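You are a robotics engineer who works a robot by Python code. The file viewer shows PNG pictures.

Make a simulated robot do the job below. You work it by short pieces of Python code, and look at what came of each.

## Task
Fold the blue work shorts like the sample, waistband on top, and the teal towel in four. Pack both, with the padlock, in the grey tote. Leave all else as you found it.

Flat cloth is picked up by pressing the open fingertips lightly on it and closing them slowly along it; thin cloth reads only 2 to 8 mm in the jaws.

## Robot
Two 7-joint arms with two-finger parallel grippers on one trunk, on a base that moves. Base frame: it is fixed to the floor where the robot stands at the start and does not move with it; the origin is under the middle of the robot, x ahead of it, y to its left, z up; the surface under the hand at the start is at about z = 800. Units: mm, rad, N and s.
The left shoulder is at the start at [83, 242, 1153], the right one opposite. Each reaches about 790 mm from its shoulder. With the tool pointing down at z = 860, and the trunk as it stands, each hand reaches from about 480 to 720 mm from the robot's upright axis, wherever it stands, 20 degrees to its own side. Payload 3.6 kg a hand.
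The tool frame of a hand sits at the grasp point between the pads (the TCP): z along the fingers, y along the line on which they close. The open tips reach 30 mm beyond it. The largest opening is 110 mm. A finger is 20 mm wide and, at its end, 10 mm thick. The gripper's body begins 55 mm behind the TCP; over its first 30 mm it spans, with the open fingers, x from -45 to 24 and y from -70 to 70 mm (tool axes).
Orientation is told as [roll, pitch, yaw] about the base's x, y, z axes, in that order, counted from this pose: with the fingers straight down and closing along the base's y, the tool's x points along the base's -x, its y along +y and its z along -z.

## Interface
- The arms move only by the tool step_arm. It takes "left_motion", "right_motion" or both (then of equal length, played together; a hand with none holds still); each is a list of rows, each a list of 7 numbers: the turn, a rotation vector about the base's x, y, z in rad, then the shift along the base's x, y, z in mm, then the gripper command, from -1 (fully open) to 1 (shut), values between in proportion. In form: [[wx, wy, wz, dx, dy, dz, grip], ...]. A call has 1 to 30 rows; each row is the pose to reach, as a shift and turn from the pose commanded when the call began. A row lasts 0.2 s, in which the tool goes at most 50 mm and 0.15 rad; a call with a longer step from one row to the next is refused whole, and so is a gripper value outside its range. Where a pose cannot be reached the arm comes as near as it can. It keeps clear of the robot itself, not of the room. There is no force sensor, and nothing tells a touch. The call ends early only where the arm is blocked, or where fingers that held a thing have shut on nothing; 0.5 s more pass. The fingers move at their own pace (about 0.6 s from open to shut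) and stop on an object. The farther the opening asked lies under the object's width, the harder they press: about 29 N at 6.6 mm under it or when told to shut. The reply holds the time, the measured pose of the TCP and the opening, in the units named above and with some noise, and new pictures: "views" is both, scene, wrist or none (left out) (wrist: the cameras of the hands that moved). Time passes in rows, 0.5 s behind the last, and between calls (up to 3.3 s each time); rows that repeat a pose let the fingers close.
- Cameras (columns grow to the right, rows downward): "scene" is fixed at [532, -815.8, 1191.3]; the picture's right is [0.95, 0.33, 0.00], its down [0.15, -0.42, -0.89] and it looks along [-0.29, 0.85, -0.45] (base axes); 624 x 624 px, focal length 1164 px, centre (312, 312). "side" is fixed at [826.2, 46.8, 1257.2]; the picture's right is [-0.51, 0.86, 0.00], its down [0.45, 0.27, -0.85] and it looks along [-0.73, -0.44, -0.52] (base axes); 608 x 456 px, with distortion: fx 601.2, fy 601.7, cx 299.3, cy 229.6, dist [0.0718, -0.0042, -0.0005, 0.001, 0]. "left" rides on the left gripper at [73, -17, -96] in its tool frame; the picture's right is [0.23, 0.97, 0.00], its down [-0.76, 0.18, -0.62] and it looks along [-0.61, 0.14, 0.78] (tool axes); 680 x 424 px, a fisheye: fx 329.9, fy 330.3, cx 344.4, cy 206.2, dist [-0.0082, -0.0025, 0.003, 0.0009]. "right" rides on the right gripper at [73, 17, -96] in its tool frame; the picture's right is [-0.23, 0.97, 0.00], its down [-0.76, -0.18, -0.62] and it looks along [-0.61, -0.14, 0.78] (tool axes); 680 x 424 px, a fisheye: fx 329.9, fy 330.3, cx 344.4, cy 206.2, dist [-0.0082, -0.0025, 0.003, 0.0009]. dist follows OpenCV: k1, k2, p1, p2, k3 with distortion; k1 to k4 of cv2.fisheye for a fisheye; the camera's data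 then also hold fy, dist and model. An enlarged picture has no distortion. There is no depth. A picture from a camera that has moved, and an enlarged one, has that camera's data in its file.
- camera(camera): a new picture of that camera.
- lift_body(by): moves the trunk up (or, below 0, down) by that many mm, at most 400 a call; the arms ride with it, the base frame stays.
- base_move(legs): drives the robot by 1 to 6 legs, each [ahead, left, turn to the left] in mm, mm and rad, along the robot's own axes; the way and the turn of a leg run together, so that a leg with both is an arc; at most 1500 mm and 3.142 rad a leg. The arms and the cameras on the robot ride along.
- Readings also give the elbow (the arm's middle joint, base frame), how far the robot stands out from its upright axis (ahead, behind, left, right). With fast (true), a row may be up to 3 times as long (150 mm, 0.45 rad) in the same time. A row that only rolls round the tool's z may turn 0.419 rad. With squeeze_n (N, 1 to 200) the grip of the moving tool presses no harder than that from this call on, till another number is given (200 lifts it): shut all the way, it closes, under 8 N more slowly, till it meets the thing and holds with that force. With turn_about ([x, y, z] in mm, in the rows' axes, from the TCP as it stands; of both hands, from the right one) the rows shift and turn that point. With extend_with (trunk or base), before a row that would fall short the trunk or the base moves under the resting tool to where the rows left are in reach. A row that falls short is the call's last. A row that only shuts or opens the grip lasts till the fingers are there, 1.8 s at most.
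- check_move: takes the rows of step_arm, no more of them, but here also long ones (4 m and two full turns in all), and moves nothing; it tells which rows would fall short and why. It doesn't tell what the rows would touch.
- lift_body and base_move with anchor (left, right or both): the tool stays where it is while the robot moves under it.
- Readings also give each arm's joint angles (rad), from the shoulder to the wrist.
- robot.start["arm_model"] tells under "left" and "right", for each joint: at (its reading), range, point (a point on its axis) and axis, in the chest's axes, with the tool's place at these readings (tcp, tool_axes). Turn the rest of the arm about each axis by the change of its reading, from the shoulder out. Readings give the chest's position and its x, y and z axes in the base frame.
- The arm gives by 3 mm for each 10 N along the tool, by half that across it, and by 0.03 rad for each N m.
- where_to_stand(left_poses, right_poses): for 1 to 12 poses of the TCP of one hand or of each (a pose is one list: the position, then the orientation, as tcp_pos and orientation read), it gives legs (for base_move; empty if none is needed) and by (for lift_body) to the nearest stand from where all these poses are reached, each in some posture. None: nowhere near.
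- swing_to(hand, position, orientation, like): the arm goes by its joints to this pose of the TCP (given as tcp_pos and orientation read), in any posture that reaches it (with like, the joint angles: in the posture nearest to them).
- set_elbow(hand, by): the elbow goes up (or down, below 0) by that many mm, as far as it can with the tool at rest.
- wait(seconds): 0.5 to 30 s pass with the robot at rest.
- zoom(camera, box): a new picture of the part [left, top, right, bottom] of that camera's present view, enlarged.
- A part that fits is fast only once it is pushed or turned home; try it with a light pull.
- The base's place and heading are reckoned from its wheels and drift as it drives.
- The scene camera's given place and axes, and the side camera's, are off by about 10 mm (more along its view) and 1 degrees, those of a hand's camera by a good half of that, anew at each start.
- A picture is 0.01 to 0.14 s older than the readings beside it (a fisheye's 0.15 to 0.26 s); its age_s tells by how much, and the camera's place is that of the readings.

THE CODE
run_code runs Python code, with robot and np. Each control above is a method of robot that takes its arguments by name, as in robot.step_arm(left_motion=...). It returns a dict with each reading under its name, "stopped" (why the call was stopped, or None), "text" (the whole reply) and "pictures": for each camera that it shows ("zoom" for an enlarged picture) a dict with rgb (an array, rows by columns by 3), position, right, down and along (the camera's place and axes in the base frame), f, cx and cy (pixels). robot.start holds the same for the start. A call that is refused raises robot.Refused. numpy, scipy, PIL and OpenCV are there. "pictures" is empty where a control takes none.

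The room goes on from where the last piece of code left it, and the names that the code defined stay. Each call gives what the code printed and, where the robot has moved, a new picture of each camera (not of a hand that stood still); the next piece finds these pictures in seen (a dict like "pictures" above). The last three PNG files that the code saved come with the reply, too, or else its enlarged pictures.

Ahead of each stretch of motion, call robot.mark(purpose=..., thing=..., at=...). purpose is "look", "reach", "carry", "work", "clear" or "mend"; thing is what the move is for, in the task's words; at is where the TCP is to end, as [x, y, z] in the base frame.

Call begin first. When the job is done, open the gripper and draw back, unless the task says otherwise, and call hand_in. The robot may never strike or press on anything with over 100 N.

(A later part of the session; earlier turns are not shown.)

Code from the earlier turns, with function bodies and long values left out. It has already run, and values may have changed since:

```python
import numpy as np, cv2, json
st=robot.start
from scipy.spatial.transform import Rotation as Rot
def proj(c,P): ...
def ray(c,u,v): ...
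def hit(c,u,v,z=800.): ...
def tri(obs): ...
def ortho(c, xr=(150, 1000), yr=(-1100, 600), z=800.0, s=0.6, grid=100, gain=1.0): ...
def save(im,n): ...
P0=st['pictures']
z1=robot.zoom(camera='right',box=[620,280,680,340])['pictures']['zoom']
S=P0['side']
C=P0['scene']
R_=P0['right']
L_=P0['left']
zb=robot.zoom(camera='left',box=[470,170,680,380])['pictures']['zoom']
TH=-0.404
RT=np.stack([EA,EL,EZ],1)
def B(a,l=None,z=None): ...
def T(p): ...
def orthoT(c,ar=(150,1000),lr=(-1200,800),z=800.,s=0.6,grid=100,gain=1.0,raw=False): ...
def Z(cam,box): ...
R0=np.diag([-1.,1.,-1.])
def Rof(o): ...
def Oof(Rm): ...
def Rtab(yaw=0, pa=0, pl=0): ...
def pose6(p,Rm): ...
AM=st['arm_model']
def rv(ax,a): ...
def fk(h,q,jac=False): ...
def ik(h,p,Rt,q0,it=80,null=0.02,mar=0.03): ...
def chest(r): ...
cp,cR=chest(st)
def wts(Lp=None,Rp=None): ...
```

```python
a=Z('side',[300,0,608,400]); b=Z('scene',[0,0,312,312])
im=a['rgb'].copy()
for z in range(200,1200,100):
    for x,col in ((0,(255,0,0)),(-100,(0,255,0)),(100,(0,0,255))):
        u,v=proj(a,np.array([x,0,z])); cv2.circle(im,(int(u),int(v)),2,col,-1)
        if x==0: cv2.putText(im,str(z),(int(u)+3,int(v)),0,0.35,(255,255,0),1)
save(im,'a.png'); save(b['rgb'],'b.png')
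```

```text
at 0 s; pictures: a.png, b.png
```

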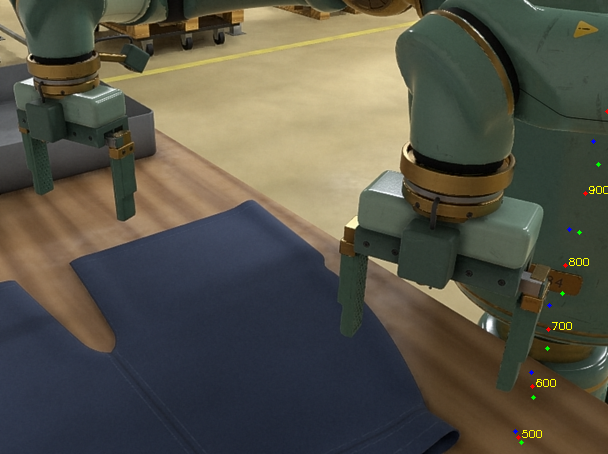

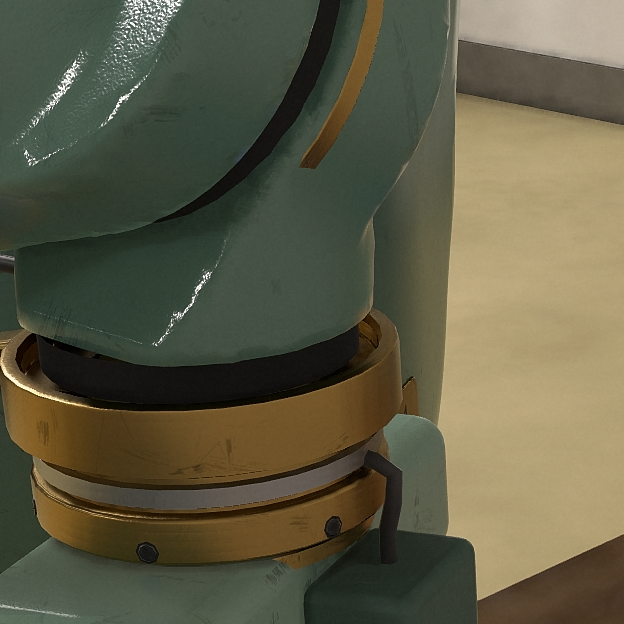

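```python
for uv in [(457,10),(455,200),(448,320),(440,420)]:
    D=ray(b,*uv); o=b['position']
    print('scene',uv,[ (o+D*(y-o[1])/D[1]).round() for y in (0,60)])
a2=Z('side',[470,220,608,380])
save(np.clip(a2['rgb']*1.6,0,255).astype(np.uint8),'a.png')
for uv in [(455,285),(475,303),(500,316),(560,335),(600,340),(480,325)]:
    D=ray(a,*uv); o=a['position']
    print('side',uv,[ (o+D*(x-o[0])/D[0]).round() for x in (170,130,90,0)])
```

```text
scene (457, 10) [array([ 185.,    0., 1007.]), array([159.,  60., 994.])]
scene (455, 200) [array([182.,   0., 934.]), array([156.,  60., 915.])]
scene (448, 320) [array([177.,   0., 884.]), array([151.,  60., 862.])]
scene (440, 420) [array([172.,   0., 841.]), array([145.,  60., 815.])]
side (455, 285) [array([170., -94., 836.]), array([ 130., -102.,  810.]), array([  90., -111.,  785.]), array([   0., -130.,  727.])]
side (475, 303) [array([170., -69., 821.]), array([130., -76., 794.]), array([ 90., -83., 768.]), array([  0., -99., 708.])]
side (500, 316) [array([170., -40., 814.]), array([130., -46., 787.]), array([ 90., -51., 760.]), array([  0., -63., 699.])]
side (560, 335) [array([170.,  22., 813.]), array([130.,  20., 786.]), array([ 90.,  19., 758.]), array([  0.,  16., 697.])]
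side (600, 340) [array([170.,  59., 821.]), array([130.,  60., 794.]), array([ 90.,  61., 768.]), array([  0.,  62., 708.])]
side (480, 325) [array([170., -59., 794.]), array([130., -65., 766.]), array([ 90., -72., 738.]), array([  0., -86., 675.])]
at 0 s; pictures: a.png
```

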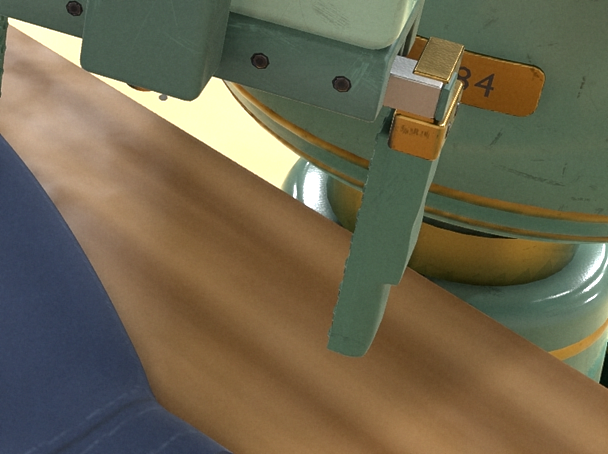

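```python
cur=st
def row(h,p,Rm,g,r=None):
    r=r or cur
    p0=np.array(r[h+'_tcp_pos']); Rc=Rof(r[h+'_orientation'])
    return [float(x) for x in np.r_[Rot.from_matrix(Rm@Rc.T).as_rotvec(),np.asarray(p)-p0,g]]
for x in (640,680,720,760,800,850,900):
    r=robot.check_move(right_motion=[row('right',[x,-242,828],R0,-1)])
    print(x,r['text'])
```

```text
640 every row is in reach
680 right hand would fall short: row 1 (row 1: the arm is stretched; short by 10.0 mm and 0.0 rad; the last pose is in reach with the trunk moved by -100.0 mm; with extend_with the robot looks for a place from which the rows are in reach)
720 right hand would fall short: row 1 (row 1: the arm is stretched; short by 55.0 mm and 0.0 rad; the last pose is in reach with the trunk moved by -200.0 mm; with extend_with the robot looks for a place from which the rows are in reach)
760 right hand would fall short: row 1 (row 1: the arm is stretched; short by 99.0 mm and 0.0 rad; the last pose is in reach with the trunk moved by -200.0 mm; with extend_with the robot looks for a place from which the rows are in reach)
800 right hand would fall short: row 1 (row 1: the arm is stretched; short by 142.0 mm and 0.0 rad; no clear posture reaches the last pose from here; it does with the base 100.0 mm ahead and 0.0 to the left and the trunk moved by -150.0; with extend_with the robot looks for a place from which the rows are in reach)
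850 right hand would fall short: row 1 (row 1: the arm is stretched; short by 196.0 mm and 0.0 rad; no clear posture reaches the last pose from here; it does with the base 200.0 mm ahead and 0.0 to the left and the trunk moved by -150.0; with extend_with the robot looks for a place from which the rows are in reach)
900 right hand would fall short: row 1 (row 1: the arm is stretched; short by 248.0 mm and 0.0 rad; no clear posture reaches the last pose from here; it does with the base 200.0 mm ahead and 0.0 to the left and the trunk moved by -150.0; with extend_with the robot looks for a place from which the rows are in reach)
at 0 s; pictures: scene, side
```

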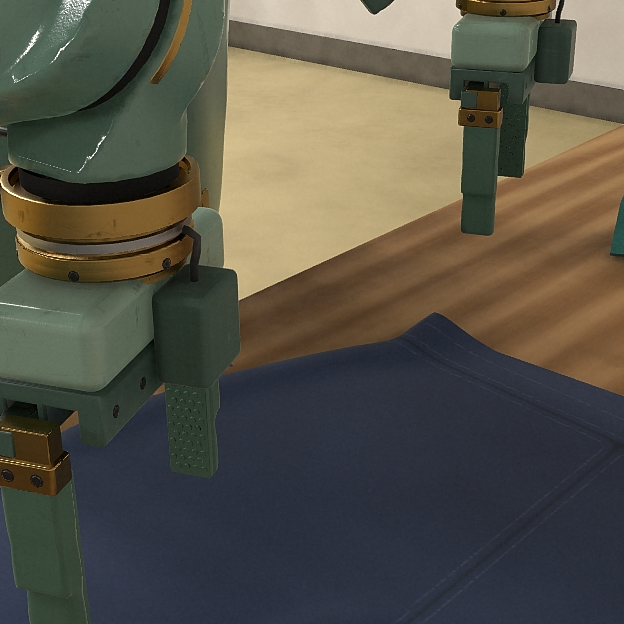

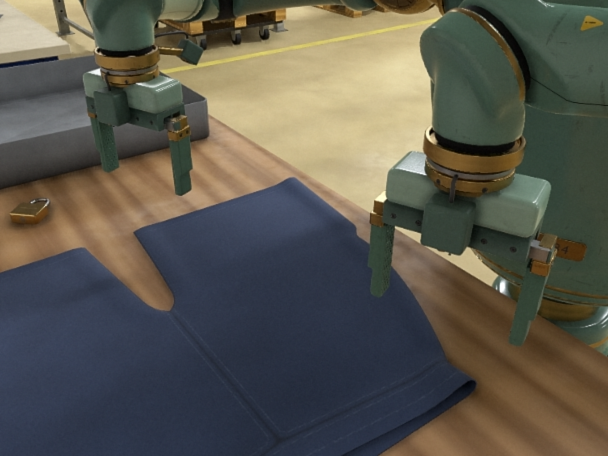

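```python
from scipy.spatial.transform import Slerp
from scipy.interpolate import PchipInterpolator
def Rz(t): return Rot.from_rotvec([0,0,t]).as_matrix()
def chest_at(a,l,hd,r=None):
    r=r or cur
    x,y,th=r['robot x, y, heading']; cp,cR=chest(r)
    M=Rz(hd+TH-th); return B(a,l,0)+M@(cp-np.array([x,y,0])),M@cR
def tcp_from_tip(tip,Rm):
    # tip: table coords of middle of the finger ends
    return B(tip)-30*Rm[:,2]
def stretch(h,ch,p,Rm):
    cp,cR=ch; w=p-190*Rm[:,2]; s=cp+cR@np.array(AM[h]['point'][1]); return np.linalg.norm(w-s)
def simik(h,ch,poses,q):
    cp,cR=ch; out=[]
    for p,Rm in poses:
        q,e,er,pts=ik(h,cR.T@(p-cp),cR.T@Rm,q); out.append((q,e,er,T(cp+cR@pts[3])))
    return out
for hd in (0,0.1,0.2):
  for l0 in (-80,-130,-180,-230):
    ch=chest_at(5,l0,hd); res=[]
    for h,tip in (('left',[717,98,803]),('right',[840,-350,803])):
        for lean in np.arange(0.2,1.0,0.02):
            Rm=Rtab(0,lean)
            if stretch(h,ch,tcp_from_tip(tip,Rm),Rm)<592: break
        res.append(round(lean,2))
    print(hd,l0,res)
print('tote',T(hit(S,208,137)),T(hit(S,0,190)))
for z in (870,880,890,900): print(z,T(hit(S,206,97,z)),T(hit(S,0,161,z)),T(hit(S,0,67,z)),T(hit(S,90,55,z)))
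```

```text
0 -80 [np.float64(0.26), np.float64(0.98)]
0 -130 [np.float64(0.24), np.float64(0.98)]
0 -180 [np.float64(0.24), np.float64(0.98)]
0 -230 [np.float64(0.28), np.float64(0.98)]
0.1 -80 [np.float64(0.4), np.float64(0.96)]
0.1 -130 [np.float64(0.36), np.float64(0.94)]
0.1 -180 [np.float64(0.38), np.float64(0.98)]
0.1 -230 [np.float64(0.4), np.float64(0.98)]
0.2 -80 [np.float64(0.54), np.float64(0.72)]
0.2 -130 [np.float64(0.52), np.float64(0.7)]
0.2 -180 [np.float64(0.52), np.float64(0.72)]
0.2 -230 [np.float64(0.54), np.float64(0.78)]
tote [ 244.952 -618.734  800.   ] [ 620.521 -616.586  800.   ]
870 [ 230.05  -641.935  870.   ] [ 615.952 -562.807  870.   ] [  497.937 -1053.963   870.   ] [  309.865 -1043.037   870.   ]
880 [ 243.254 -615.857  880.   ] [ 619.189 -538.773  880.   ] [  504.222 -1017.243   880.   ] [  321.007 -1006.6     880.   ]
890 [ 256.457 -589.779  890.   ] [ 622.426 -514.738  890.   ] [ 510.507 -980.524  890.   ] [ 332.149 -970.163  890.   ]
900 [ 269.661 -563.701  900.   ] [ 625.663 -490.704  900.   ] [ 516.792 -943.805  900.   ] [ 343.291 -933.726  900.   ]
at 0 s; pictures: none, as the robot has not moved
```

```python
def interp(p0,R0_,p1,R1,n):
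    sl=Slerp([0,1],Rot.from_matrix([R0_,R1]))
    return [(p0+(p1-p0)*t,sl(t).as_matrix()) for t in np.linspace(0,1,n+1)[1:]]
def now(h,r=None):
    r=r or cur; return np.array(r[h+'_tcp_pos'],float),Rof(r[h+'_orientation'])
def ride(p,Rm,s0,s1):
    # stands (a,l,hd)
    M=Rz(s1[2]-s0[2]); return B(s1[0],s1[1],0)+M@(p-B(s0[0],s0[1],0)),M@Rm
def stand(r=None):
    r=r or cur; x,y,th=r['robot x, y, heading']; t=T([x,y,0]); return (t[0],t[1],th-TH)
s0=stand(); s1=(0,-130,0.25); ch=chest_at(*s1)
for h,tip in (('left',[712,98,806]),('right',[836,-350,806])):
    p,Rm=ride(*now(h),s0,s1); print(h,'after base',T(p))
    Rg=Rtab(0,0.62); pg=tcp_from_tip(tip,Rg); print('stretch',stretch(h,ch,pg,Rg))
    poses=interp(p,Rm,pg+[0,0,80],Rg,8)+interp(pg+[0,0,80],Rg,pg,Rg,2)
    for q,e,er,el in simik(h,ch,poses,cur[h+'_joint angles']): print(q,round(e,1),round(er,3),el.round())
```

```text
left after base [408.394 -78.055 948.   ]
stretch 586.6210942352631
[ 1.745  0.121 -1.631  1.664  2.059 -1.81   2.089] 0.0 0.0 [ 324.  211. 1150.]
[ 1.709  0.155 -1.608  1.605  1.947 -1.797  1.964] 0.0 0.0 [ 321.  221. 1140.]
[ 1.668  0.181 -1.576  1.534  1.825 -1.762  1.825] 0.0 0.0 [ 318.  229. 1128.]
[ 1.625  0.197 -1.539  1.449  1.698 -1.701  1.671] 0.0 0.0 [ 315.  233. 1116.]
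[ 1.586  0.203 -1.5    1.349  1.571 -1.611  1.505] 0.0 0.0 [ 313.  235. 1105.]
[ 1.553  0.194 -1.463  1.226  1.454 -1.491  1.327] 0.0 0.0 [ 312.  232. 1095.]
[ 1.528  0.169 -1.429  1.073  1.354 -1.343  1.134] 0.0 0.0 [ 313.  224. 1089.]
[ 1.512  0.116 -1.395  0.869  1.284 -1.166  0.912] 0.0 0.0 [ 317.  208. 1084.]
[ 1.451  0.083 -1.407  0.788  1.228 -1.069  0.865] 0.0 0.0 [ 315.  197. 1066.]
[ 1.394  0.028 -1.413  0.659  1.186 -0.957  0.785] 0.0 0.0 [ 314.  179. 1049.]
right after base [ 439.568 -496.065  935.6  ]
stretch 590.669932084295
[-0.11   1.402  0.297  2.056 -2.371  1.934  2.972] 0.0 0.0 [ 232. -639. 1103.]
[ 0.456  1.296 -0.205  1.951 -2.513  1.973  2.972] 0.0 0.0 [ 266. -620. 1074.]
[ 0.69   1.16  -0.377  1.832 -2.652  1.985  2.961] 0.0 0.0 [ 298. -594. 1049.]
[ 0.83   1.03  -0.464  1.697 -2.761  1.945  2.963] 0.0 0.0 [ 327. -565. 1032.]
[ 0.94   0.906 -0.521  1.536 -2.832  1.859  2.972] 0.5 0.007 [ 354. -533. 1023.]
[ 1.059  0.793 -0.583  1.325 -2.832  1.717  2.972] 3.0 0.039 [ 381. -500. 1025.]
[ 1.173  0.661 -0.617  1.068 -2.832  1.545  2.972] 4.8 0.06 [ 407. -459. 1033.]
[ 1.313  0.49  -0.62   0.706 -2.832  1.309  2.972] 6.0 0.061 [ 433. -405. 1055.]
[ 1.276  0.439 -0.571  0.599 -2.832  1.183  2.972] 6.3 0.056 [ 431. -392. 1043.]
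[ 1.283  0.361 -0.516  0.402 -2.832  1.008  2.972] 6.1 0.037 [ 434. -369. 1042.]
at 0 s; pictures: none, as the robot has not moved
```

```python
def swingpath(h,ch,q0,q1,n=10):
    cp,cR=ch
    for t in np.linspace(0,1,n+1):
        q=np.array(q0)*(1-t)+np.array(q1)*t; p,Rm,pts=fk(h,q)
        Rm=cR@Rm; p=cp+cR@p
        print(round(t,1),'tip',T(p+30*Rm[:,2]).round(),'cam',T(p+Rm@np.array([73,0,-96])).round(),'wrist',T(cp+cR@pts[5]).round(),'elbow',T(cp+cR@pts[3]).round())
Rg=Rtab(0,0.62); pg=tcp_from_tip([836,-350,806],Rg)
for q0 in ([1.2,0.4,-0.8,0.8,0.7,-1.1,0.4],[1.4,0.3,-1.3,0.8,1.2,-1.1,0.8]):
    o=simik('right',ch,[(pg+B(-20,0,90),Rg),(pg,Rg)],q0)
    for q,e,er,el in o: print(q,round(e,1),round(er,3),el.round())
    swingpath('right',ch,cur['right_joint angles'],o[0][0])
```

```text
[ 1.172  0.553 -0.542  1.022  0.983 -1.466  0.787] 0.0 0.0 [ 415. -429. 1025.]
[ 1.208  0.423 -0.602  0.596  0.861 -1.062  0.539] 0.0 0.0 [ 424. -388. 1024.]
0.0 tip [ 438. -496.  906.] cam [ 369. -515. 1032.] wrist [ 440. -497. 1126.] elbow [ 194. -644. 1083.]
0.1 tip [ 483. -445.  906.] cam [ 406. -523. 1002.] wrist [ 456. -523. 1110.] elbow [ 195. -636. 1057.]
0.2 tip [ 539. -396.  938.] cam [ 455. -508.  977.] wrist [ 473. -541. 1090.] elbow [ 203. -625. 1031.]
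0.3 tip [ 602. -372.  994.] cam [ 513. -484.  969.] wrist [ 494. -549. 1068.] elbow [ 217. -610. 1007.]
0.4 tip [ 668. -384. 1051.] cam [ 574. -467.  976.] wrist [ 518. -545. 1046.] elbow [ 238. -591.  987.]
0.5 tip [ 731. -424. 1082.] cam [ 632. -463.  982.] wrist [ 546. -531. 1029.] elbow [ 264. -569.  974.]
0.6 tip [ 786. -465. 1071.] cam [ 678. -462.  974.] wrist [ 577. -507. 1018.] elbow [ 294. -544.  967.]
0.7 tip [ 828. -482. 1025.] cam [ 706. -450.  953.] wrist [ 608. -474. 1017.] elbow [ 326. -517.  968.]
0.8 tip [ 849. -462.  966.] cam [ 713. -421.  934.] wrist [ 639. -435. 1026.] elbow [ 358. -488.  979.]
0.9 tip [ 844. -412.  917.] cam [ 702. -383.  932.] wrist [ 666. -393. 1045.] elbow [ 388. -459.  998.]
1.0 tip [ 816. -350.  896.] cam [ 683. -350.  956.] wrist [ 688. -350. 1075.] elbow [ 415. -429. 1025.]
[ 1.429  0.726 -1.21   1.023  1.297 -1.216  0.93 ] 0.0 0.0 [ 422. -464. 1084.]
[ 1.346  0.52  -1.203  0.596  1.247 -0.918  0.654] 0.0 0.0 [ 432. -405. 1051.]
0.0 tip [ 438. -496.  906.] cam [ 369. -515. 1032.] wrist [ 440. -497. 1126.] elbow [ 194. -644. 1083.]
0.1 tip [ 469. -434.  897.] cam [ 401. -514.  998.] wrist [ 459. -515. 1102.] elbow [ 200. -636. 1059.]
0.2 tip [ 512. -370.  920.] cam [ 442. -489.  968.] wrist [ 480. -523. 1075.] elbow [ 212. -625. 1037.]
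0.3 tip [ 569. -327.  965.] cam [ 492. -451.  953.] wrist [ 504. -520. 1049.] elbow [ 231. -611. 1017.]
0.4 tip [ 636. -315. 1012.] cam [ 549. -415.  953.] wrist [ 530. -507. 1027.] elbow [ 255. -594. 1003.]
0.5 tip [ 709. -327. 1037.] cam [ 607. -391.  956.] wrist [ 559. -485. 1011.] elbow [ 284. -575.  996.]
0.6 tip [ 775. -346. 1029.] cam [ 657. -377.  950.] wrist [ 587. -457. 1003.] elbow [ 314. -553.  997.]
0.7 tip [ 825. -359.  993.] cam [ 691. -365.  936.] wrist [ 616. -427. 1005.] elbow [ 345. -531. 1006.]
0.8 tip [ 847. -360.  946.] cam [ 703. -355.  924.] wrist [ 642. -397. 1018.] elbow [ 375. -508. 1024.]
0.9 tip [ 842. -355.  909.] cam [ 698. -349.  928.] wrist [ 667. -370. 1041.] elbow [ 401. -486. 1050.]
1.0 tip [ 816. -350.  896.] cam [ 683. -350.  956.] wrist [ 688. -350. 1075.] elbow [ 422. -464. 1084.]
at 0 s; pictures: none, as the robot has not moved
```

```python
CMD={h:now(h) for h in ('left','right')}
GR={'left':-1.,'right':-1.}
def gw(w): return float(np.clip(1-2*w/110.,-1,1))
def upd(r,hands=()):
    global cur
    cur=r
    for h in hands: CMD[h]=now(h,r)
def show(r=None):
    r=r or cur
    s='stopped=%s t=%s stand=%s chest=%s\n'%(r['stopped'],r['clock'],np.round(stand(r),3),r['chest position'])
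    for h in ('left','right'):
        p,Rm=now(h,r); pc,Rc=CMD[h]
        s+=' %s tip %s dcmd %s drot %s w %s q %s\n'%(h,T(p+30*Rm[:,2]).round(1),T(p-pc).round(1),T(Rot.from_matrix(Rm@Rc.T).as_rotvec()).round(3),r[h+'_width'],np.round(r[h+'_joint angles'],2))
    print(s,end='')
def leg_to(s1,s0=None):
    s0=s0 or stand(); th=s1[2]-s0[2]
    d=Rz(-s0[2])[:2,:2]@np.array([s1[0]-s0[0],s1[1]-s0[1]])
    if abs(th)>1e-6:
        V=np.array([[np.sin(th),-(1-np.cos(th))],[1-np.cos(th),np.sin(th)]])/th; d=np.linalg.solve(V,d)
    return [float(d[0]),float(d[1]),float(th)]
def drive(*stands,**kw):
    s0=stand(); legs=[]; s=s0
    for s1 in stands: legs.append(leg_to(s1,s)); s=s1
    r=robot.base_move(legs=legs,**kw); s1=stand(r)
    anch=kw.get('anchor')
    for h in CMD:
        if anch not in (h,'both'): CMD[h]=ride(*CMD[h],s0,s1)
    upd(r)
    if r['stopped']: print(r['text'])
    return r
def P(tip,Rm): return (tcp_from_tip(tip,Rm),Rm)
def build(L=None,R=None,v=42.,w=0.125,n=None,hold=0,ease=True,knots=None):
    # waypoints: ((p,Rm),width or None); both hands have as many waypoints
    W={h:x for h,x in (('left',L),('right',R)) if x}
    K=len(next(iter(W.values())))
    D={}
    for h,x in W.items():
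        ps=[CMD[h][0]]+[a[0][0] for a in x]; Rs=[CMD[h][1]]+[a[0][1] for a in x]; g=[GR[h]]
        for a in x: g.append(g[-1] if a[1] is None else gw(a[1]))
        D[h]=(np.array(ps),Rs,np.array(g))
    seg=np.zeros(K)
    for h,(ps,Rs,g) in D.items():
        for i in range(K):
            seg[i]=max(seg[i],np.linalg.norm(ps[i+1]-ps[i])/v,Rot.from_matrix(Rs[i+1]@Rs[i].T).magnitude()/w,0.3)
    if knots is not None: seg=np.array(knots,float)
    t=np.r_[0,np.cumsum(seg)]
    N=n or int(np.ceil(t[-1]+(1.0 if ease else 0)))
    while True:
        s=np.linspace(0,1,N+1)[1:]
        if ease and N>=4:
            wt=np.ones(N); wt[0]=0.55; wt[-1]=0.45; s=np.cumsum(wt)/wt.sum()
        tt=np.clip(s*t[-1],0,t[-1]); out={}; ok=True; tr={}
        for h,(ps,Rs,g) in D.items():
            pp=PchipInterpolator(t,ps)(tt) if K>1 else ps[0]+np.outer(s,ps[1]-ps[0])
            RR=Slerp(t,Rot.from_matrix(Rs))(tt); gg=np.interp(tt,t,g)
            dp=np.linalg.norm(np.diff(np.vstack([ps[0],pp]),axis=0),axis=1)
            Ra=Rot.concatenate([Rot.from_matrix(Rs[0]),RR]); dr=(Ra[1:]*Ra[:-1].inv()).magnitude()
            if dp.max()>49.5 or dr.max()>0.148: ok=False
            tr[h]=[(pp[i],RR[i].as_matrix(),float(np.clip(gg[i],-1,1))) for i in range(N)]
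            tr[h]+= [tr[h][-1]]*hold
        if ok: return tr
        N+=1
def rows_of(tr,i0=0,i1=None):
    kw={}
    for h,x in tr.items():
        p0,Rc=CMD[h]
        kw[h+'_motion']=[[float(c) for c in np.r_[Rot.from_matrix(Rm@Rc.T).as_rotvec(),p-p0,g]] for p,Rm,g in x[i0:i1]]
    return kw
def chk(tr):
    N=len(next(iter(tr.values()))); k=int(np.ceil(N/30))
    t2={h:x[::-1][::k][::-1] for h,x in tr.items()}
    return robot.check_move(**rows_of(t2))['text']
def play(tr,views='none',check=True,**kw):
    N=len(next(iter(tr.values())))
    if check:
        c=chk(tr)
        if 'every row is in reach' not in c: print('NOT MOVED:',c); return None
    for i0 in range(0,N,30):
        r=robot.step_arm(**rows_of(tr,i0,i0+30),views=views,**kw)
        for h,x in tr.items():
            p,Rm,g=x[min(i0+30,N)-1]; CMD[h]=(np.array(p),Rm); GR[h]=g
        upd(r)
        if r['stopped'] or 'short' in r['text']:
            print(r['text']); upd(r,tr.keys()); break
    return r
def mv(L=None,R=None,kw={},check=True,**k): return play(build(L,R,**k),check=check,**kw)
def swing(h,pose,like):
    p,Rm=pose
    r=robot.swing_to(hand=h,position=[float(x) for x in p],orientation=[float(x) for x in Oof(Rm)],like=[float(x) for x in like])
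    CMD[h]=(np.array(p),Rm); upd(r)
    if r['stopped']: print(r['text']); upd(r,[h])
    return r
def mark(purpose,thing,at): robot.mark(purpose=purpose,thing=thing,at=[float(x) for x in at])
def cam(c): return robot.camera(camera=c)['pictures'][c]

Rg=Rtab(0,0.6)
preR=P([816,-350,896],Rg); preL=P([692,98,896],Rg)
mark('reach','blue work shorts',P([836,-350,806],Rg)[0])
r=drive((0,-130,0.25)); show()
if not r['stopped']:
    r=swing('right',preR,[1.43,0.73,-1.21,1.02,1.3,-1.22,0.93]); show()
    r=mv(L=[(preL,50)]); show()
```

```text
stopped=None t=2.1 stand=[   4.754 -131.954    0.243] chest=[13.1, -130.6, 1156.2]
 left tip [408.1 -80.5 918.2] dcmd [-5.2  2.4  0.2] drot [-0.     0.     0.003] w 110.1 q [ 1.78  0.08 -1.64  1.72  2.16 -1.81  2.2 ]
 right tip [ 437.5 -498.5  905.9] dcmd [-3.9  2.3  0.3] drot [-0.     0.002  0.003] w 110.1 q [-0.45  1.28  0.7   2.15 -2.48  2.17  2.78]
stopped=None t=6.7 stand=[   4.806 -131.823    0.243] chest=[13.5, -130.7, 1156.3]
 left tip [408.4 -80.5 917.9] dcmd [-4.9  2.4 -0.1] drot [-0.     0.002  0.003] w 110.1 q [ 1.78  0.08 -1.64  1.72  2.16 -1.81  2.2 ]
 right tip [ 816.7 -350.   895.1] dcmd [ 0.7 -0.1 -0.9] drot [ 0.002 -0.     0.   ] w 110.1 q [ 1.41  0.7  -1.15  0.99  1.3  -1.25  0.9 ]
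stopped=None t=9.7 stand=[   4.806 -131.823    0.243] chest=[13.4, -130.6, 1156.3]
 left tip [686.  100.  896.2] dcmd [-6.   2.   0.2] drot [-0.     0.     0.005] w 50.1 q [ 1.54  0.23 -1.45  1.09  1.32 -1.25  1.06]
 right tip [ 816.9 -349.8  895.5] dcmd [ 0.9  0.1 -0.5] drot [ 0.003  0.001 -0.001] w 110.1 q [ 1.42  0.7  -1.15  0.98  1.3  -1.25  0.9 ]
at 10 s; pictures: scene, right, left, side
```

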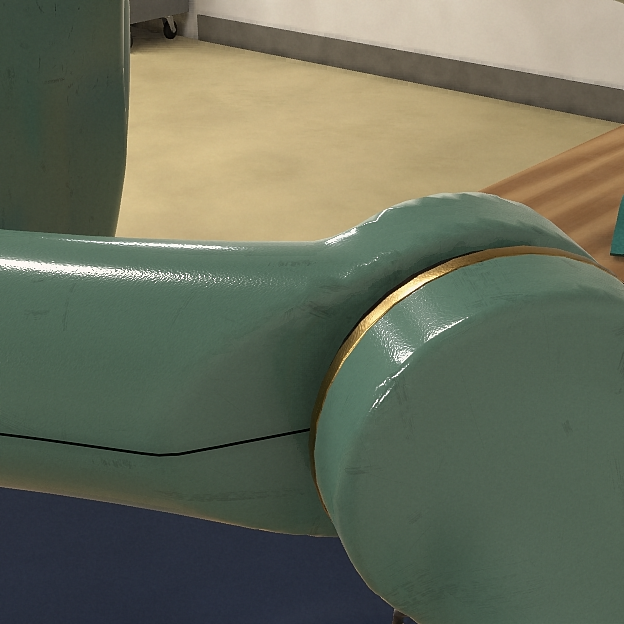

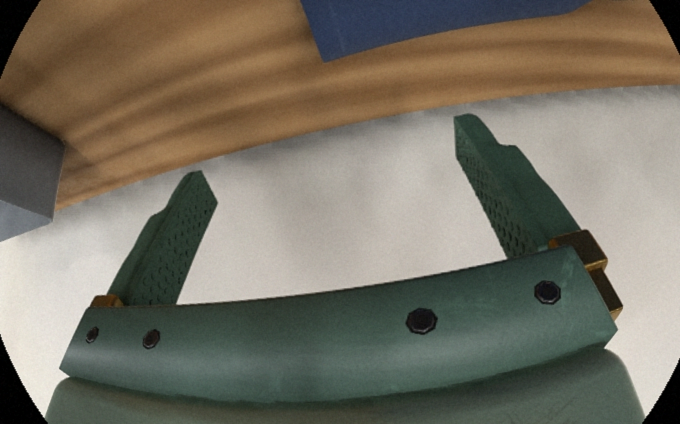

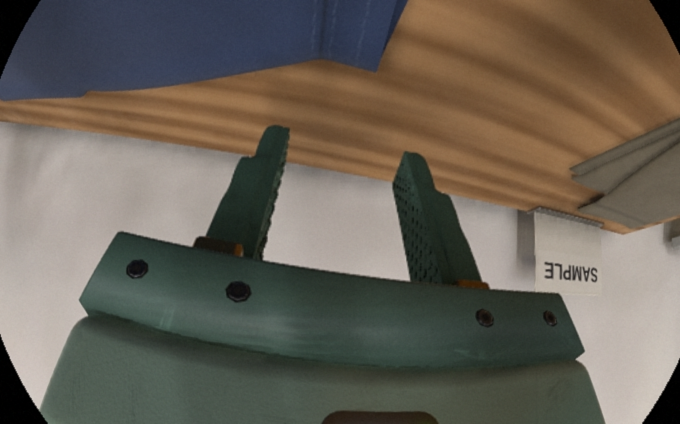

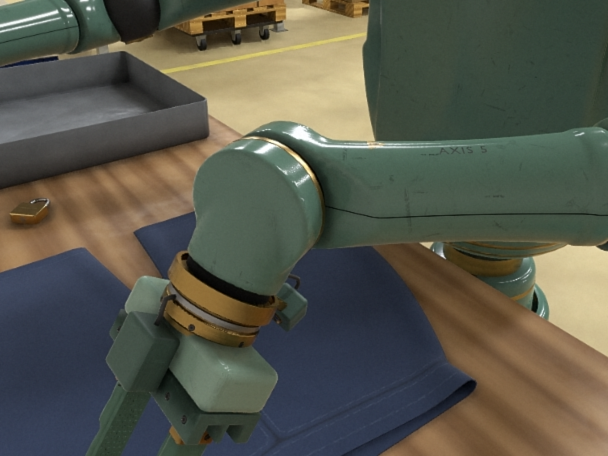

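```python
CMD['left']=(now('left')[0],Rg)
def drive(*stands,**kw):
    s=stand(); legs=[]
    for s1 in stands: legs.append(leg_to(s1,s)); s=s1
    r=robot.base_move(legs=legs,**kw); upd(r,('left','right'))
    if r['stopped']: print(r['text'])
    return r
def flip(c,g=1.0): return np.clip(c['rgb'][::-1,::-1].astype(float)*g,0,255).astype(np.uint8)
Lc=seen['left']; Rc=seen['right']
zs=Z('left',[580,100,680,240]); zs2=Z('left',[640,60,680,200])
save(flip(zs,1.2),'a.png'); save(flip(zs2,1.2),'b.png')
save(orthoT([Lc,zs2,zs],ar=(400,1000),lr=(-400,800),z=803,s=1,gain=1.2),'c.png')
print('waist corner',T(hit(Lc,378,71,806)),T(hit(Lc,325,59,806)),'hem',T(hit(Rc,324,62,806)))
```

```text
waist corner [722.659 118.633 806.   ] [722.798  82.002 806.   ] hem [ 846.812 -358.007  806.   ]
at 10 s; pictures: a.png, b.png, c.png
```

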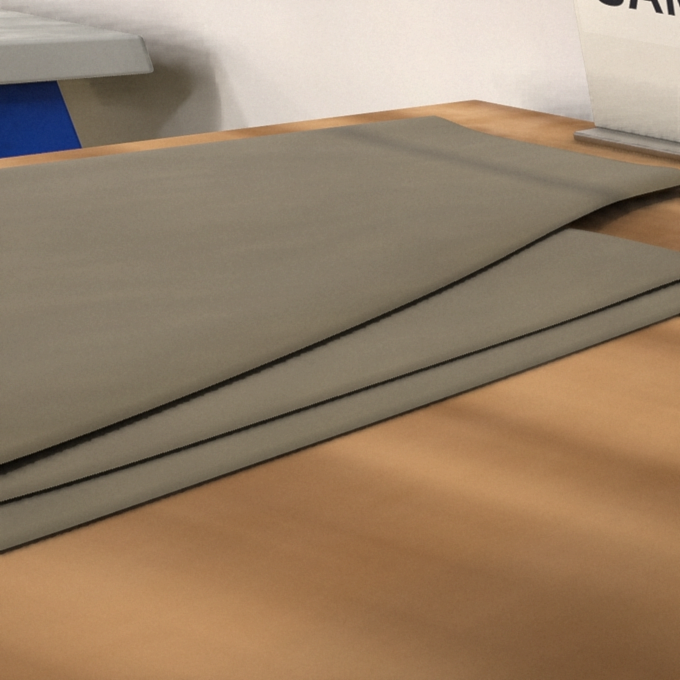

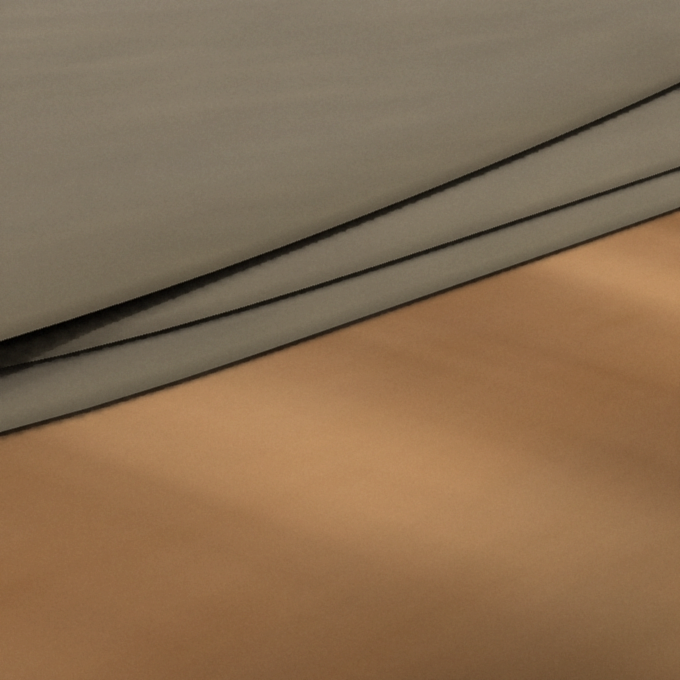

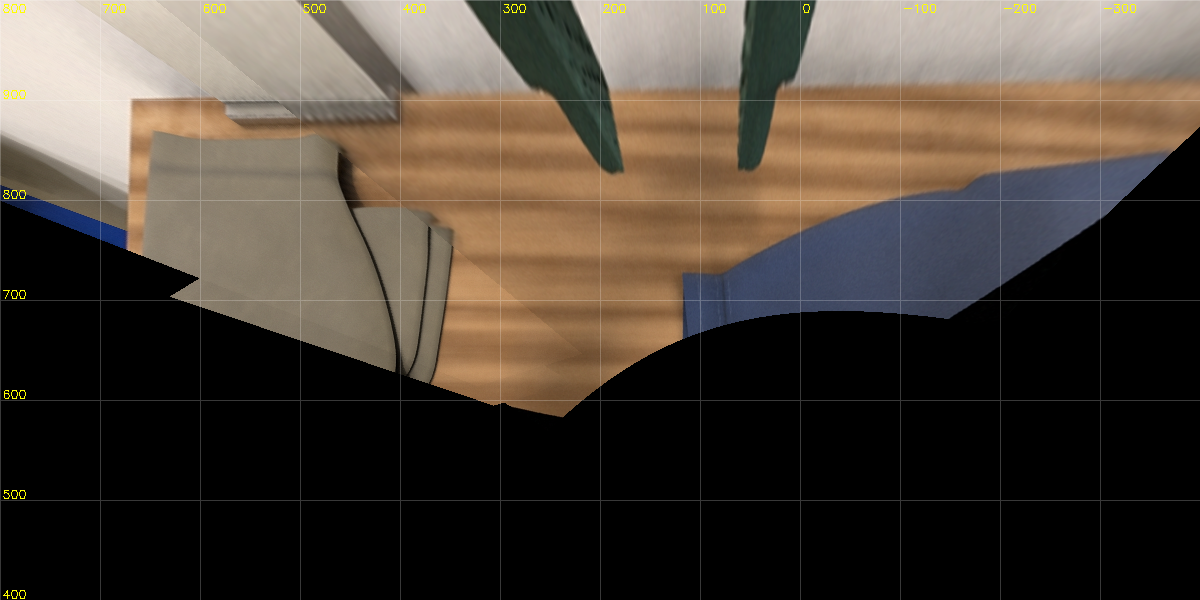

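```python
zs3=Z('left',[560,20,680,260]); zs4=Z('left',[560,130,640,230])
save(flip(zs3,1.2),'a.png'); save(flip(zs4,1.2),'b.png')
save(orthoT([zs3,zs2,zs,zs4],ar=(500,950),lr=(250,750),z=803,s=2,gain=1.2,grid=50),'c.png')
```

```text
at 10 s; pictures: a.png, b.png, c.png
```

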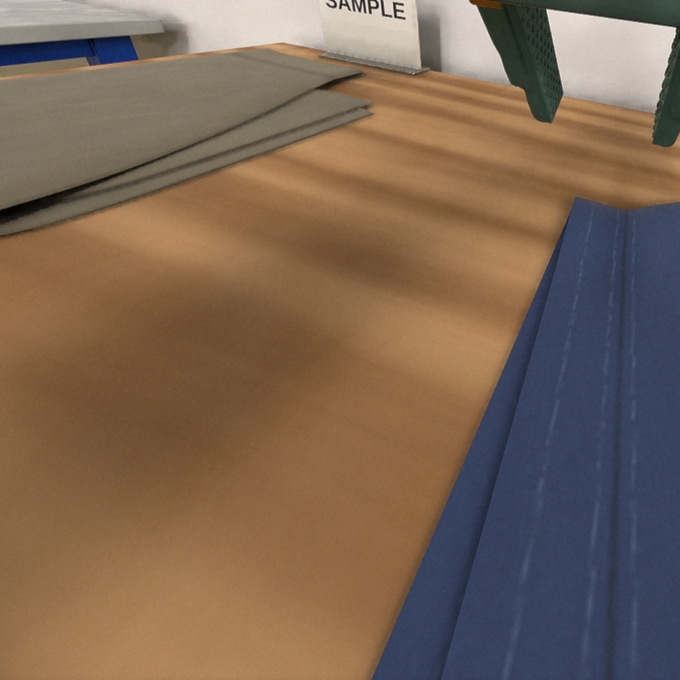

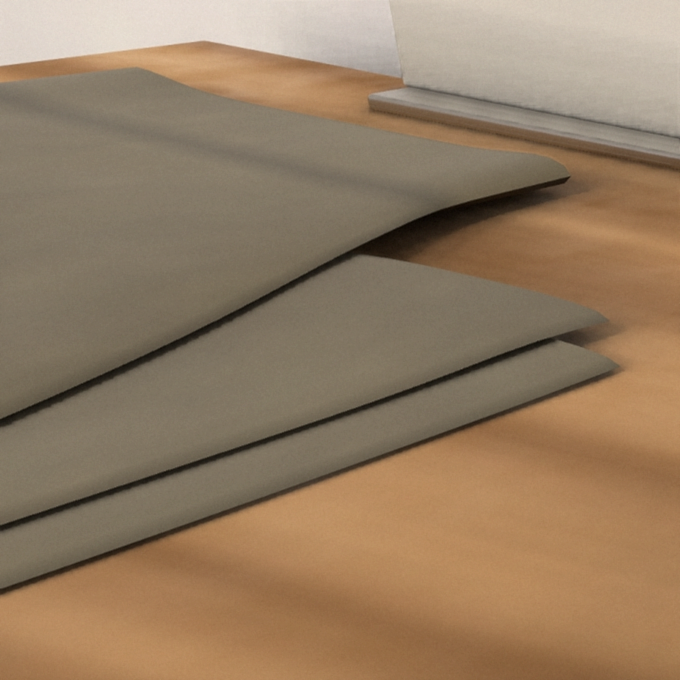

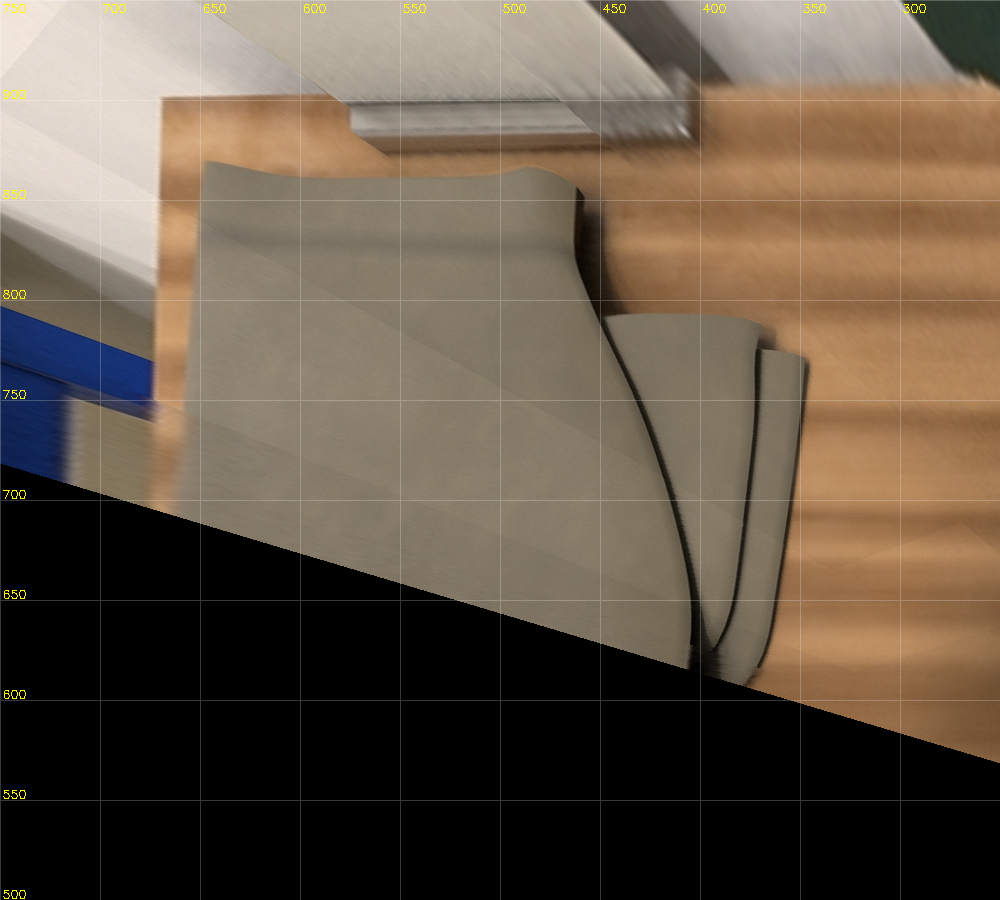

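```python
from scipy.optimize import least_squares
def F(u,v): return (679-u,679-v)
def adj(c,x):
    M=np.stack([c['right'],c['down'],c['along']],1); d=dict(c)
    d['position']=c['position']+M@x[3:6]; M2=M@Rot.from_rotvec(x[:3]).as_matrix()
    d['right'],d['down'],d['along']=M2.T; return d
def odo(c,o,ctr):
    d=dict(c); M=Rz(o[2]); d['position']=M@(c['position']-ctr)+ctr+[o[0],o[1],0]
    for k in ('right','down','along'): d[k]=M@c[k]
    return d
# name: list of (camname, epoch, cam, u, v), z prior (mean, sd)
PT={
 'tabFL':([('left',1,zs4,*F(204,41)),('right',0,z1,*F(320,196))],(0,.3)),
 'sWaist':([('left',1,zs4,*F(570,178)),('right',0,z1,*F(544,259))],(12,10)),
 'sWaistL':([('left',1,zs4,*F(140,68)),('right',0,z1,*F(278,221))],(18,10)),
 'sLegU':([('left',1,zs4,*F(608,323)),('right',0,z1,*F(574,336))],(7,5)),
 'sLegD':([('left',1,zs4,*F(617,367)),('right',0,z1,*F(584,358))],(2,1)),
 'sign':([('left',1,zs4,*F(368,96)),('right',0,z1,*F(422,219))],(5,4)),
 'legN':([('side',0,S,134,232),('right',0,R_,245,83)],(3,2)),
 'legF':([('side',0,S,82,248),('right',0,R_,242,164)],(3,2)),
 'waistN':([('side',0,S,476,383),('scene',0,C,436,313),('left',0,L_,398,30)],(8,4)),
 'tabNL':([('left',0,zb,551,95)],(0,.3)),
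}
ED={'near':[('side',0,S,208,117),('side',0,S,300,171),('side',0,S,360,207),('side',0,S,480,282),('side',0,S,600,355),('scene',0,C,240,302),('scene',0,C,460,200),('scene',0,C,620,126),('left',0,zb,551,95),('left',0,zb,512,0)],
    'left':[('left',0,zb,551,95),('left',0,zb,320,183),('left',1,zs4,*F(204,41)),('left',1,zs4,*F(0,66)),('right',0,z1,*F(320,196)),('right',0,z1,*F(0,301))],
    'far':[('left',1,zs4,*F(204,41)),('left',1,zs4,*F(402,78)),('left',1,Lc,10,122),('left',1,Lc,340,167),('left',1,Lc,500,204),('right',1,Rc,60,208),('right',1,Rc,330,128),('right',1,Rc,660,85),('right',0,z1,*F(320,196)),('right',0,z1,*F(430,204))]}
names=list(PT); CN=['left','right','side','scene']; ctr1=B(5,-132,0)
def unpack(x):
    cal={n:x[6*i:6*i+6] for i,n in enumerate(CN)}; return cal,x[24:27],x[27:32],x[32:].reshape(-1,3)
def cc(cal,o,n,e,c):
    d=adj(c,cal[n]); return odo(d,o,ctr1) if e else d
def res(x):
    cal,o,tb,Pp=unpack(x); r=[]
    for n in CN: r+=list(cal[n][:3]/(0.006 if n in CN[:2] else 0.011))+list(cal[n][3:]/(3.5 if n in CN[:2] else 7))
    r+=list(o/[3,3,0.005]); r.append((tb[0]-800)/4)
    for n,p in zip(names,Pp):
        ob,(zm,zsd)=PT[n]; r.append((p[2]-tb[0]-zm)/zsd)
        for cn,e,c,u,v in ob:
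            d=cc(cal,o,cn,e,c); D=ray(d,u,v); w=p-d['position']; r+=list(np.cross(w,D)/1.5)
    for k,ob in ED.items():
        for cn,e,c,u,v in ob:
            q=Rz(-tb[1])@T(hit(cc(cal,o,cn,e,c),u,v,tb[0]))
            r.append(({'near':q[0]-tb[2],'far':q[0]-tb[3],'left':q[1]-tb[4]}[k])/4)
    return np.array(r)
x0=np.r_[np.zeros(27),800,0,190,920,700,np.array([hit(PT[n][0][0][2],*PT[n][0][0][3:],800+PT[n][1][0]) for n in names]).ravel()]
sol=least_squares(res,x0,x_scale='jac'); cal,o,tb,Pp=unpack(sol.x)
print(sol.cost,cal,o,tb)
for n,p in zip(names,Pp): print(n,T(p).round(1))
d=adj(z1,cal['right']); print('fold',[T(hit(d,*F(2,560),z)).round() for z in (810,818)],T(hit(d,*F(70,573),801)).round())
```

```text
15.747584018770063 {'left': array([-0.009, -0.002,  0.004, -0.764,  3.487, -0.338]), 'right': array([ 0.   , -0.007, -0.005, -0.209, -0.706,  1.436]), 'side': array([-0.004,  0.002,  0.004,  2.873, -1.16 ,  2.939]), 'scene': array([ 0.014, -0.   ,  0.011, -0.334, -7.113, -1.717])} [ 0.304  0.143 -0.002] [795.749   0.    186.681 943.747 732.516]
tabFL [944.2 731.  795.8]
sWaist [872.3 474.5 804.5]
sWaistL [872.4 640.4 812.6]
sLegU [803.5 383.  801.5]
sLegD [791.3 367.5 797.8]
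sign [911.9 606.6 801.3]
legN [ 495.1 -369.4  798. ]
legF [ 568.1 -370.6  797.9]
waistN [340.  119.9 808.7]
tabNL [186.4 734.6 795.7]
fold [array([602., 398., 810.]), array([595., 372., 818.])] [608. 391. 801.]
at 10 s; pictures: none, as the robot has not moved
```

```python
def tips_overlay(h,c,x=None,r=None):
    r=r or cur; p,Rm=now(h,r); w=r[h+'_width']; im=np.clip(c['rgb']*1.5,0,255).astype(np.uint8).copy()
    for xx,col in ((None,(255,0,0)),(x,(0,255,255))):
        d=c if xx is None else adj(c,xx)
        for s in (-1,1):
            q=np.array([[10,s*w/2,30],[10,s*(w/2+10),30],[-10,s*(w/2+10),30],[-10,s*w/2,30]])
            uv=proj(d,p+q@Rm.T); cv2.polylines(im,[np.round(uv).astype(np.int32)],True,col,1)
    return im
zl=Z('left',[240,100,450,220]); zr1=Z('right',[160,150,240,230]); zr2=Z('right',[430,95,510,175])
save(tips_overlay('left',zl,cal['left']),'a.png');save(tips_overlay('right',zr1,cal['right']),'b.png');save(tips_overlay('right',zr2,cal['right']),'c.png')
```

```text
at 10 s; pictures: a.png, b.png, c.png
```

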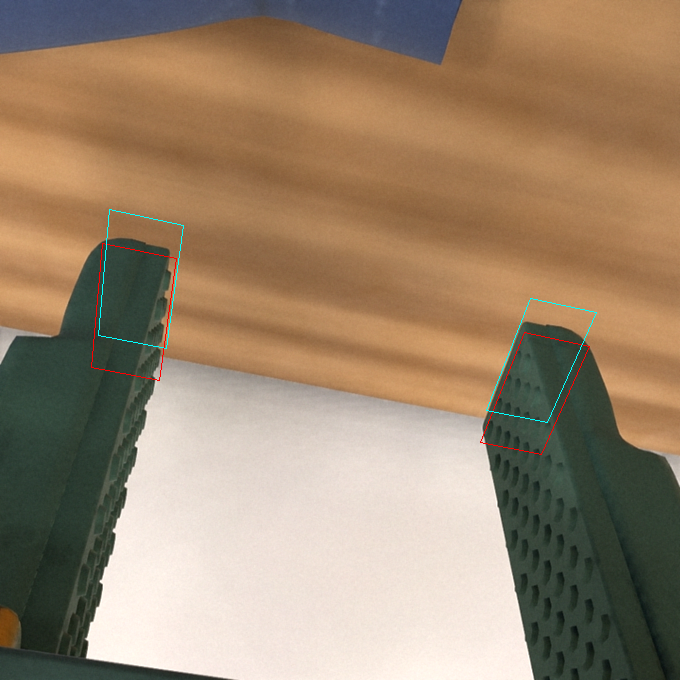

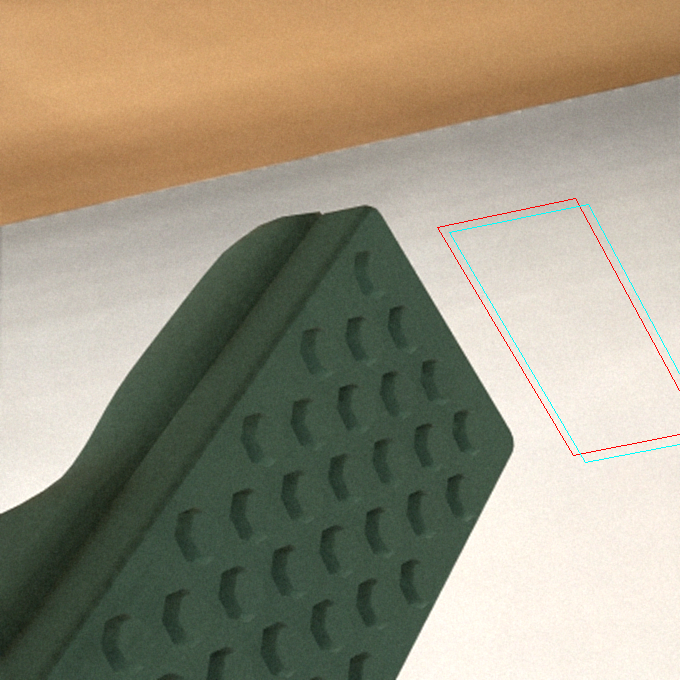

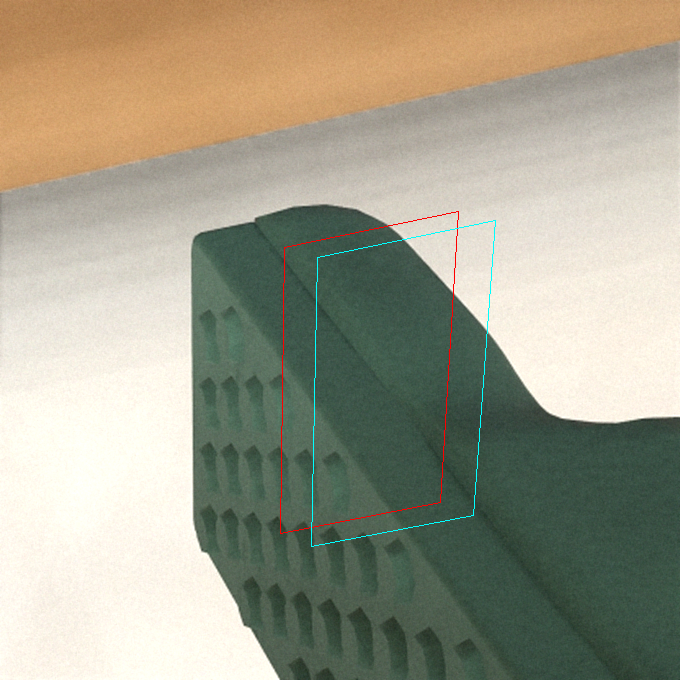

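```python
def tp(h,r,x,s):
    p,Rm=now(h,r); return p+Rm@np.array([x,s*r[h+'_width']/2,30])
def tool_of(h,c):
    # tool pose implied by a hand camera's told pose
    sg=-1 if h=='left' else 1
    c0=P0[h]; p0,Rm0=now(h,st); M0=np.stack([c0['right'],c0['down'],c0['along']],1); M=np.stack([c['right'],c['down'],c['along']],1)
    Rm=M@M0.T@Rm0; return c['position']-Rm@np.array([73,17*sg,-96]),Rm
TIP=[('right',zr1,373,203,10,-55.05),('right',zr1,517,446,-10,-55.05),('right',zr2,192,235,10,55.05),('right',zr2,194,527,-10,55.05),
     ('left',zl,170,249,10,-25.05),('left',zl,526,322,10,25.05),('left',zl,483,428,-10,25.05),('left',L_,223,117,10,-55.05),('left',L_,465,166,10,55.05),('left',L_,448,195,-10,55.05)]
def res2(x):
    r=res(x); cal,o,tb,Pp=unpack(x)
    r[5]*=0.45; r[11]*=0.45; r[17]*=0.5; r[23]*=0.5; r[3:5]*=0.8; r[9:11]*=0.8
    e=[]
    for h,c,u,v,xx,yy in TIP:
        p,Rm=tool_of(h,c); d=adj(c,cal[h]); e+=list(np.cross(p+Rm@np.array([xx,yy,30])-d['position'],ray(d,u,v))/0.7)
    return np.r_[r,e]
sol=least_squares(res2,sol.x,x_scale='jac'); cal,o,tb,Pp=unpack(sol.x)
print(sol.cost,cal,o,tb)
for n,p in zip(names,Pp): print(n,T(p).round(1))
CAL=dict(cal)
def A(n,c): return adj(c,CAL[n])
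print('waist corner',T(hit(A('left',Lc),378,71,806)),T(hit(A('left',Lc),325,59,806)),'hem',T(hit(A('right',Rc),324,62,806)))
za_=Z('right',[280,0,400,100]); zb_=Z('left',[290,0,420,100])
save(flip(za_,1.5),'a.png'); save(flip(zb_,1.5),'b.png')
```

```text
26.440346064499888 {'left': array([-0.016, -0.002,  0.002,  0.232, -0.9  ,  0.824]), 'right': array([ 0.001, -0.003, -0.005,  8.998, -1.392,  9.579]), 'side': array([-0.01 ,  0.003, -0.   ,  3.75 ,  1.351, 10.929]), 'scene': array([ 0.012, -0.002,  0.005, -0.342, -4.519, -5.79 ])} [-0.416  1.789  0.001] [792.275   0.009 189.725 949.424 733.74 ]
tabFL [943.6 740.3 792.3]
sWaist [869.5 478.8 801.9]
sWaistL [873.5 652.3 808. ]
sLegU [800.7 386.5 798.9]
sLegD [789.5 372.5 794.4]
sign [911.  614.5 797.8]
legN [ 496.5 -357.7  794.8]
legF [ 568.2 -358.8  794.7]
waistN [339.  120.1 804.1]
tabNL [184.  736.4 792.3]
waist corner [727.484 119.772 806.   ] [727.397  82.726 806.   ] hem [ 853.371 -350.794  806.   ]
at 10 s; pictures: a.png, b.png
```

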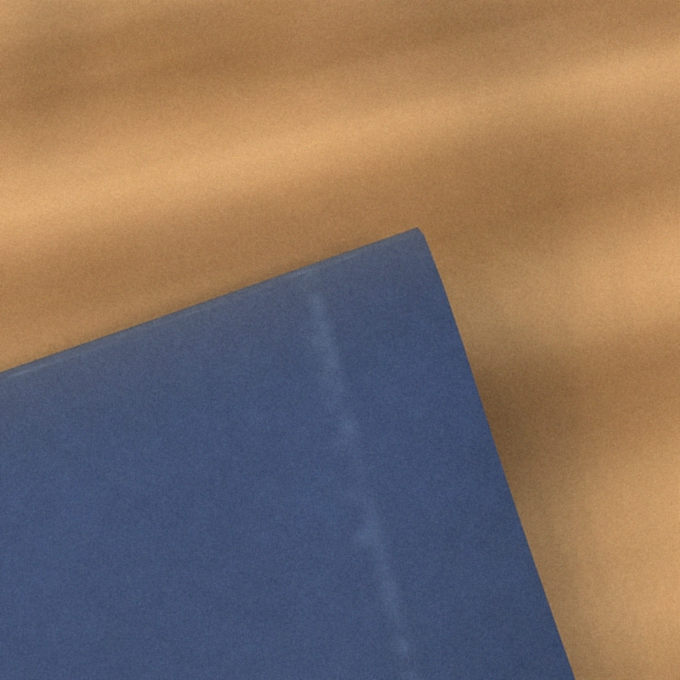

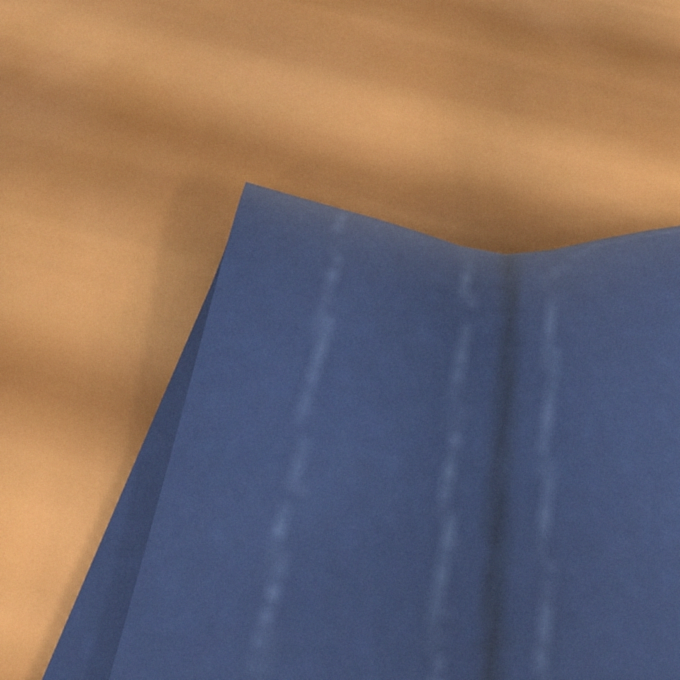

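```python
Lc1,Rc1=Lc,Rc
r=mv(L=[(P([711,99,824],Rg),50)],R=[(P([839,-332,824],Rg),50)],v=25); show()
zl2=Z('left',[230,40,460,230]); zr2b=Z('right',[230,40,460,230])
save(flip(zl2,1.5),'a.png'); save(flip(zr2b,1.5),'b.png')
```

```text
stopped=None t=11.8 stand=[   4.806 -131.823    0.243] chest=[13.4, -130.6, 1156.3]
 left tip [710.9  98.7 824. ] dcmd [-0.2 -0.4 -0.1] drot [ 0.    -0.002  0.004] w 50.1 q [ 1.44  0.06 -1.44  0.73  1.25 -1.02  0.83]
 right tip [ 839.  -331.9  823.6] dcmd [-0.   0.1 -0.4] drot [ 0.002  0.001 -0.002] w 50.1 q [ 1.38  0.47 -1.14  0.57  1.23 -1.    0.67]
at 12 s; pictures: scene, right, left, side, a.png, b.png
```

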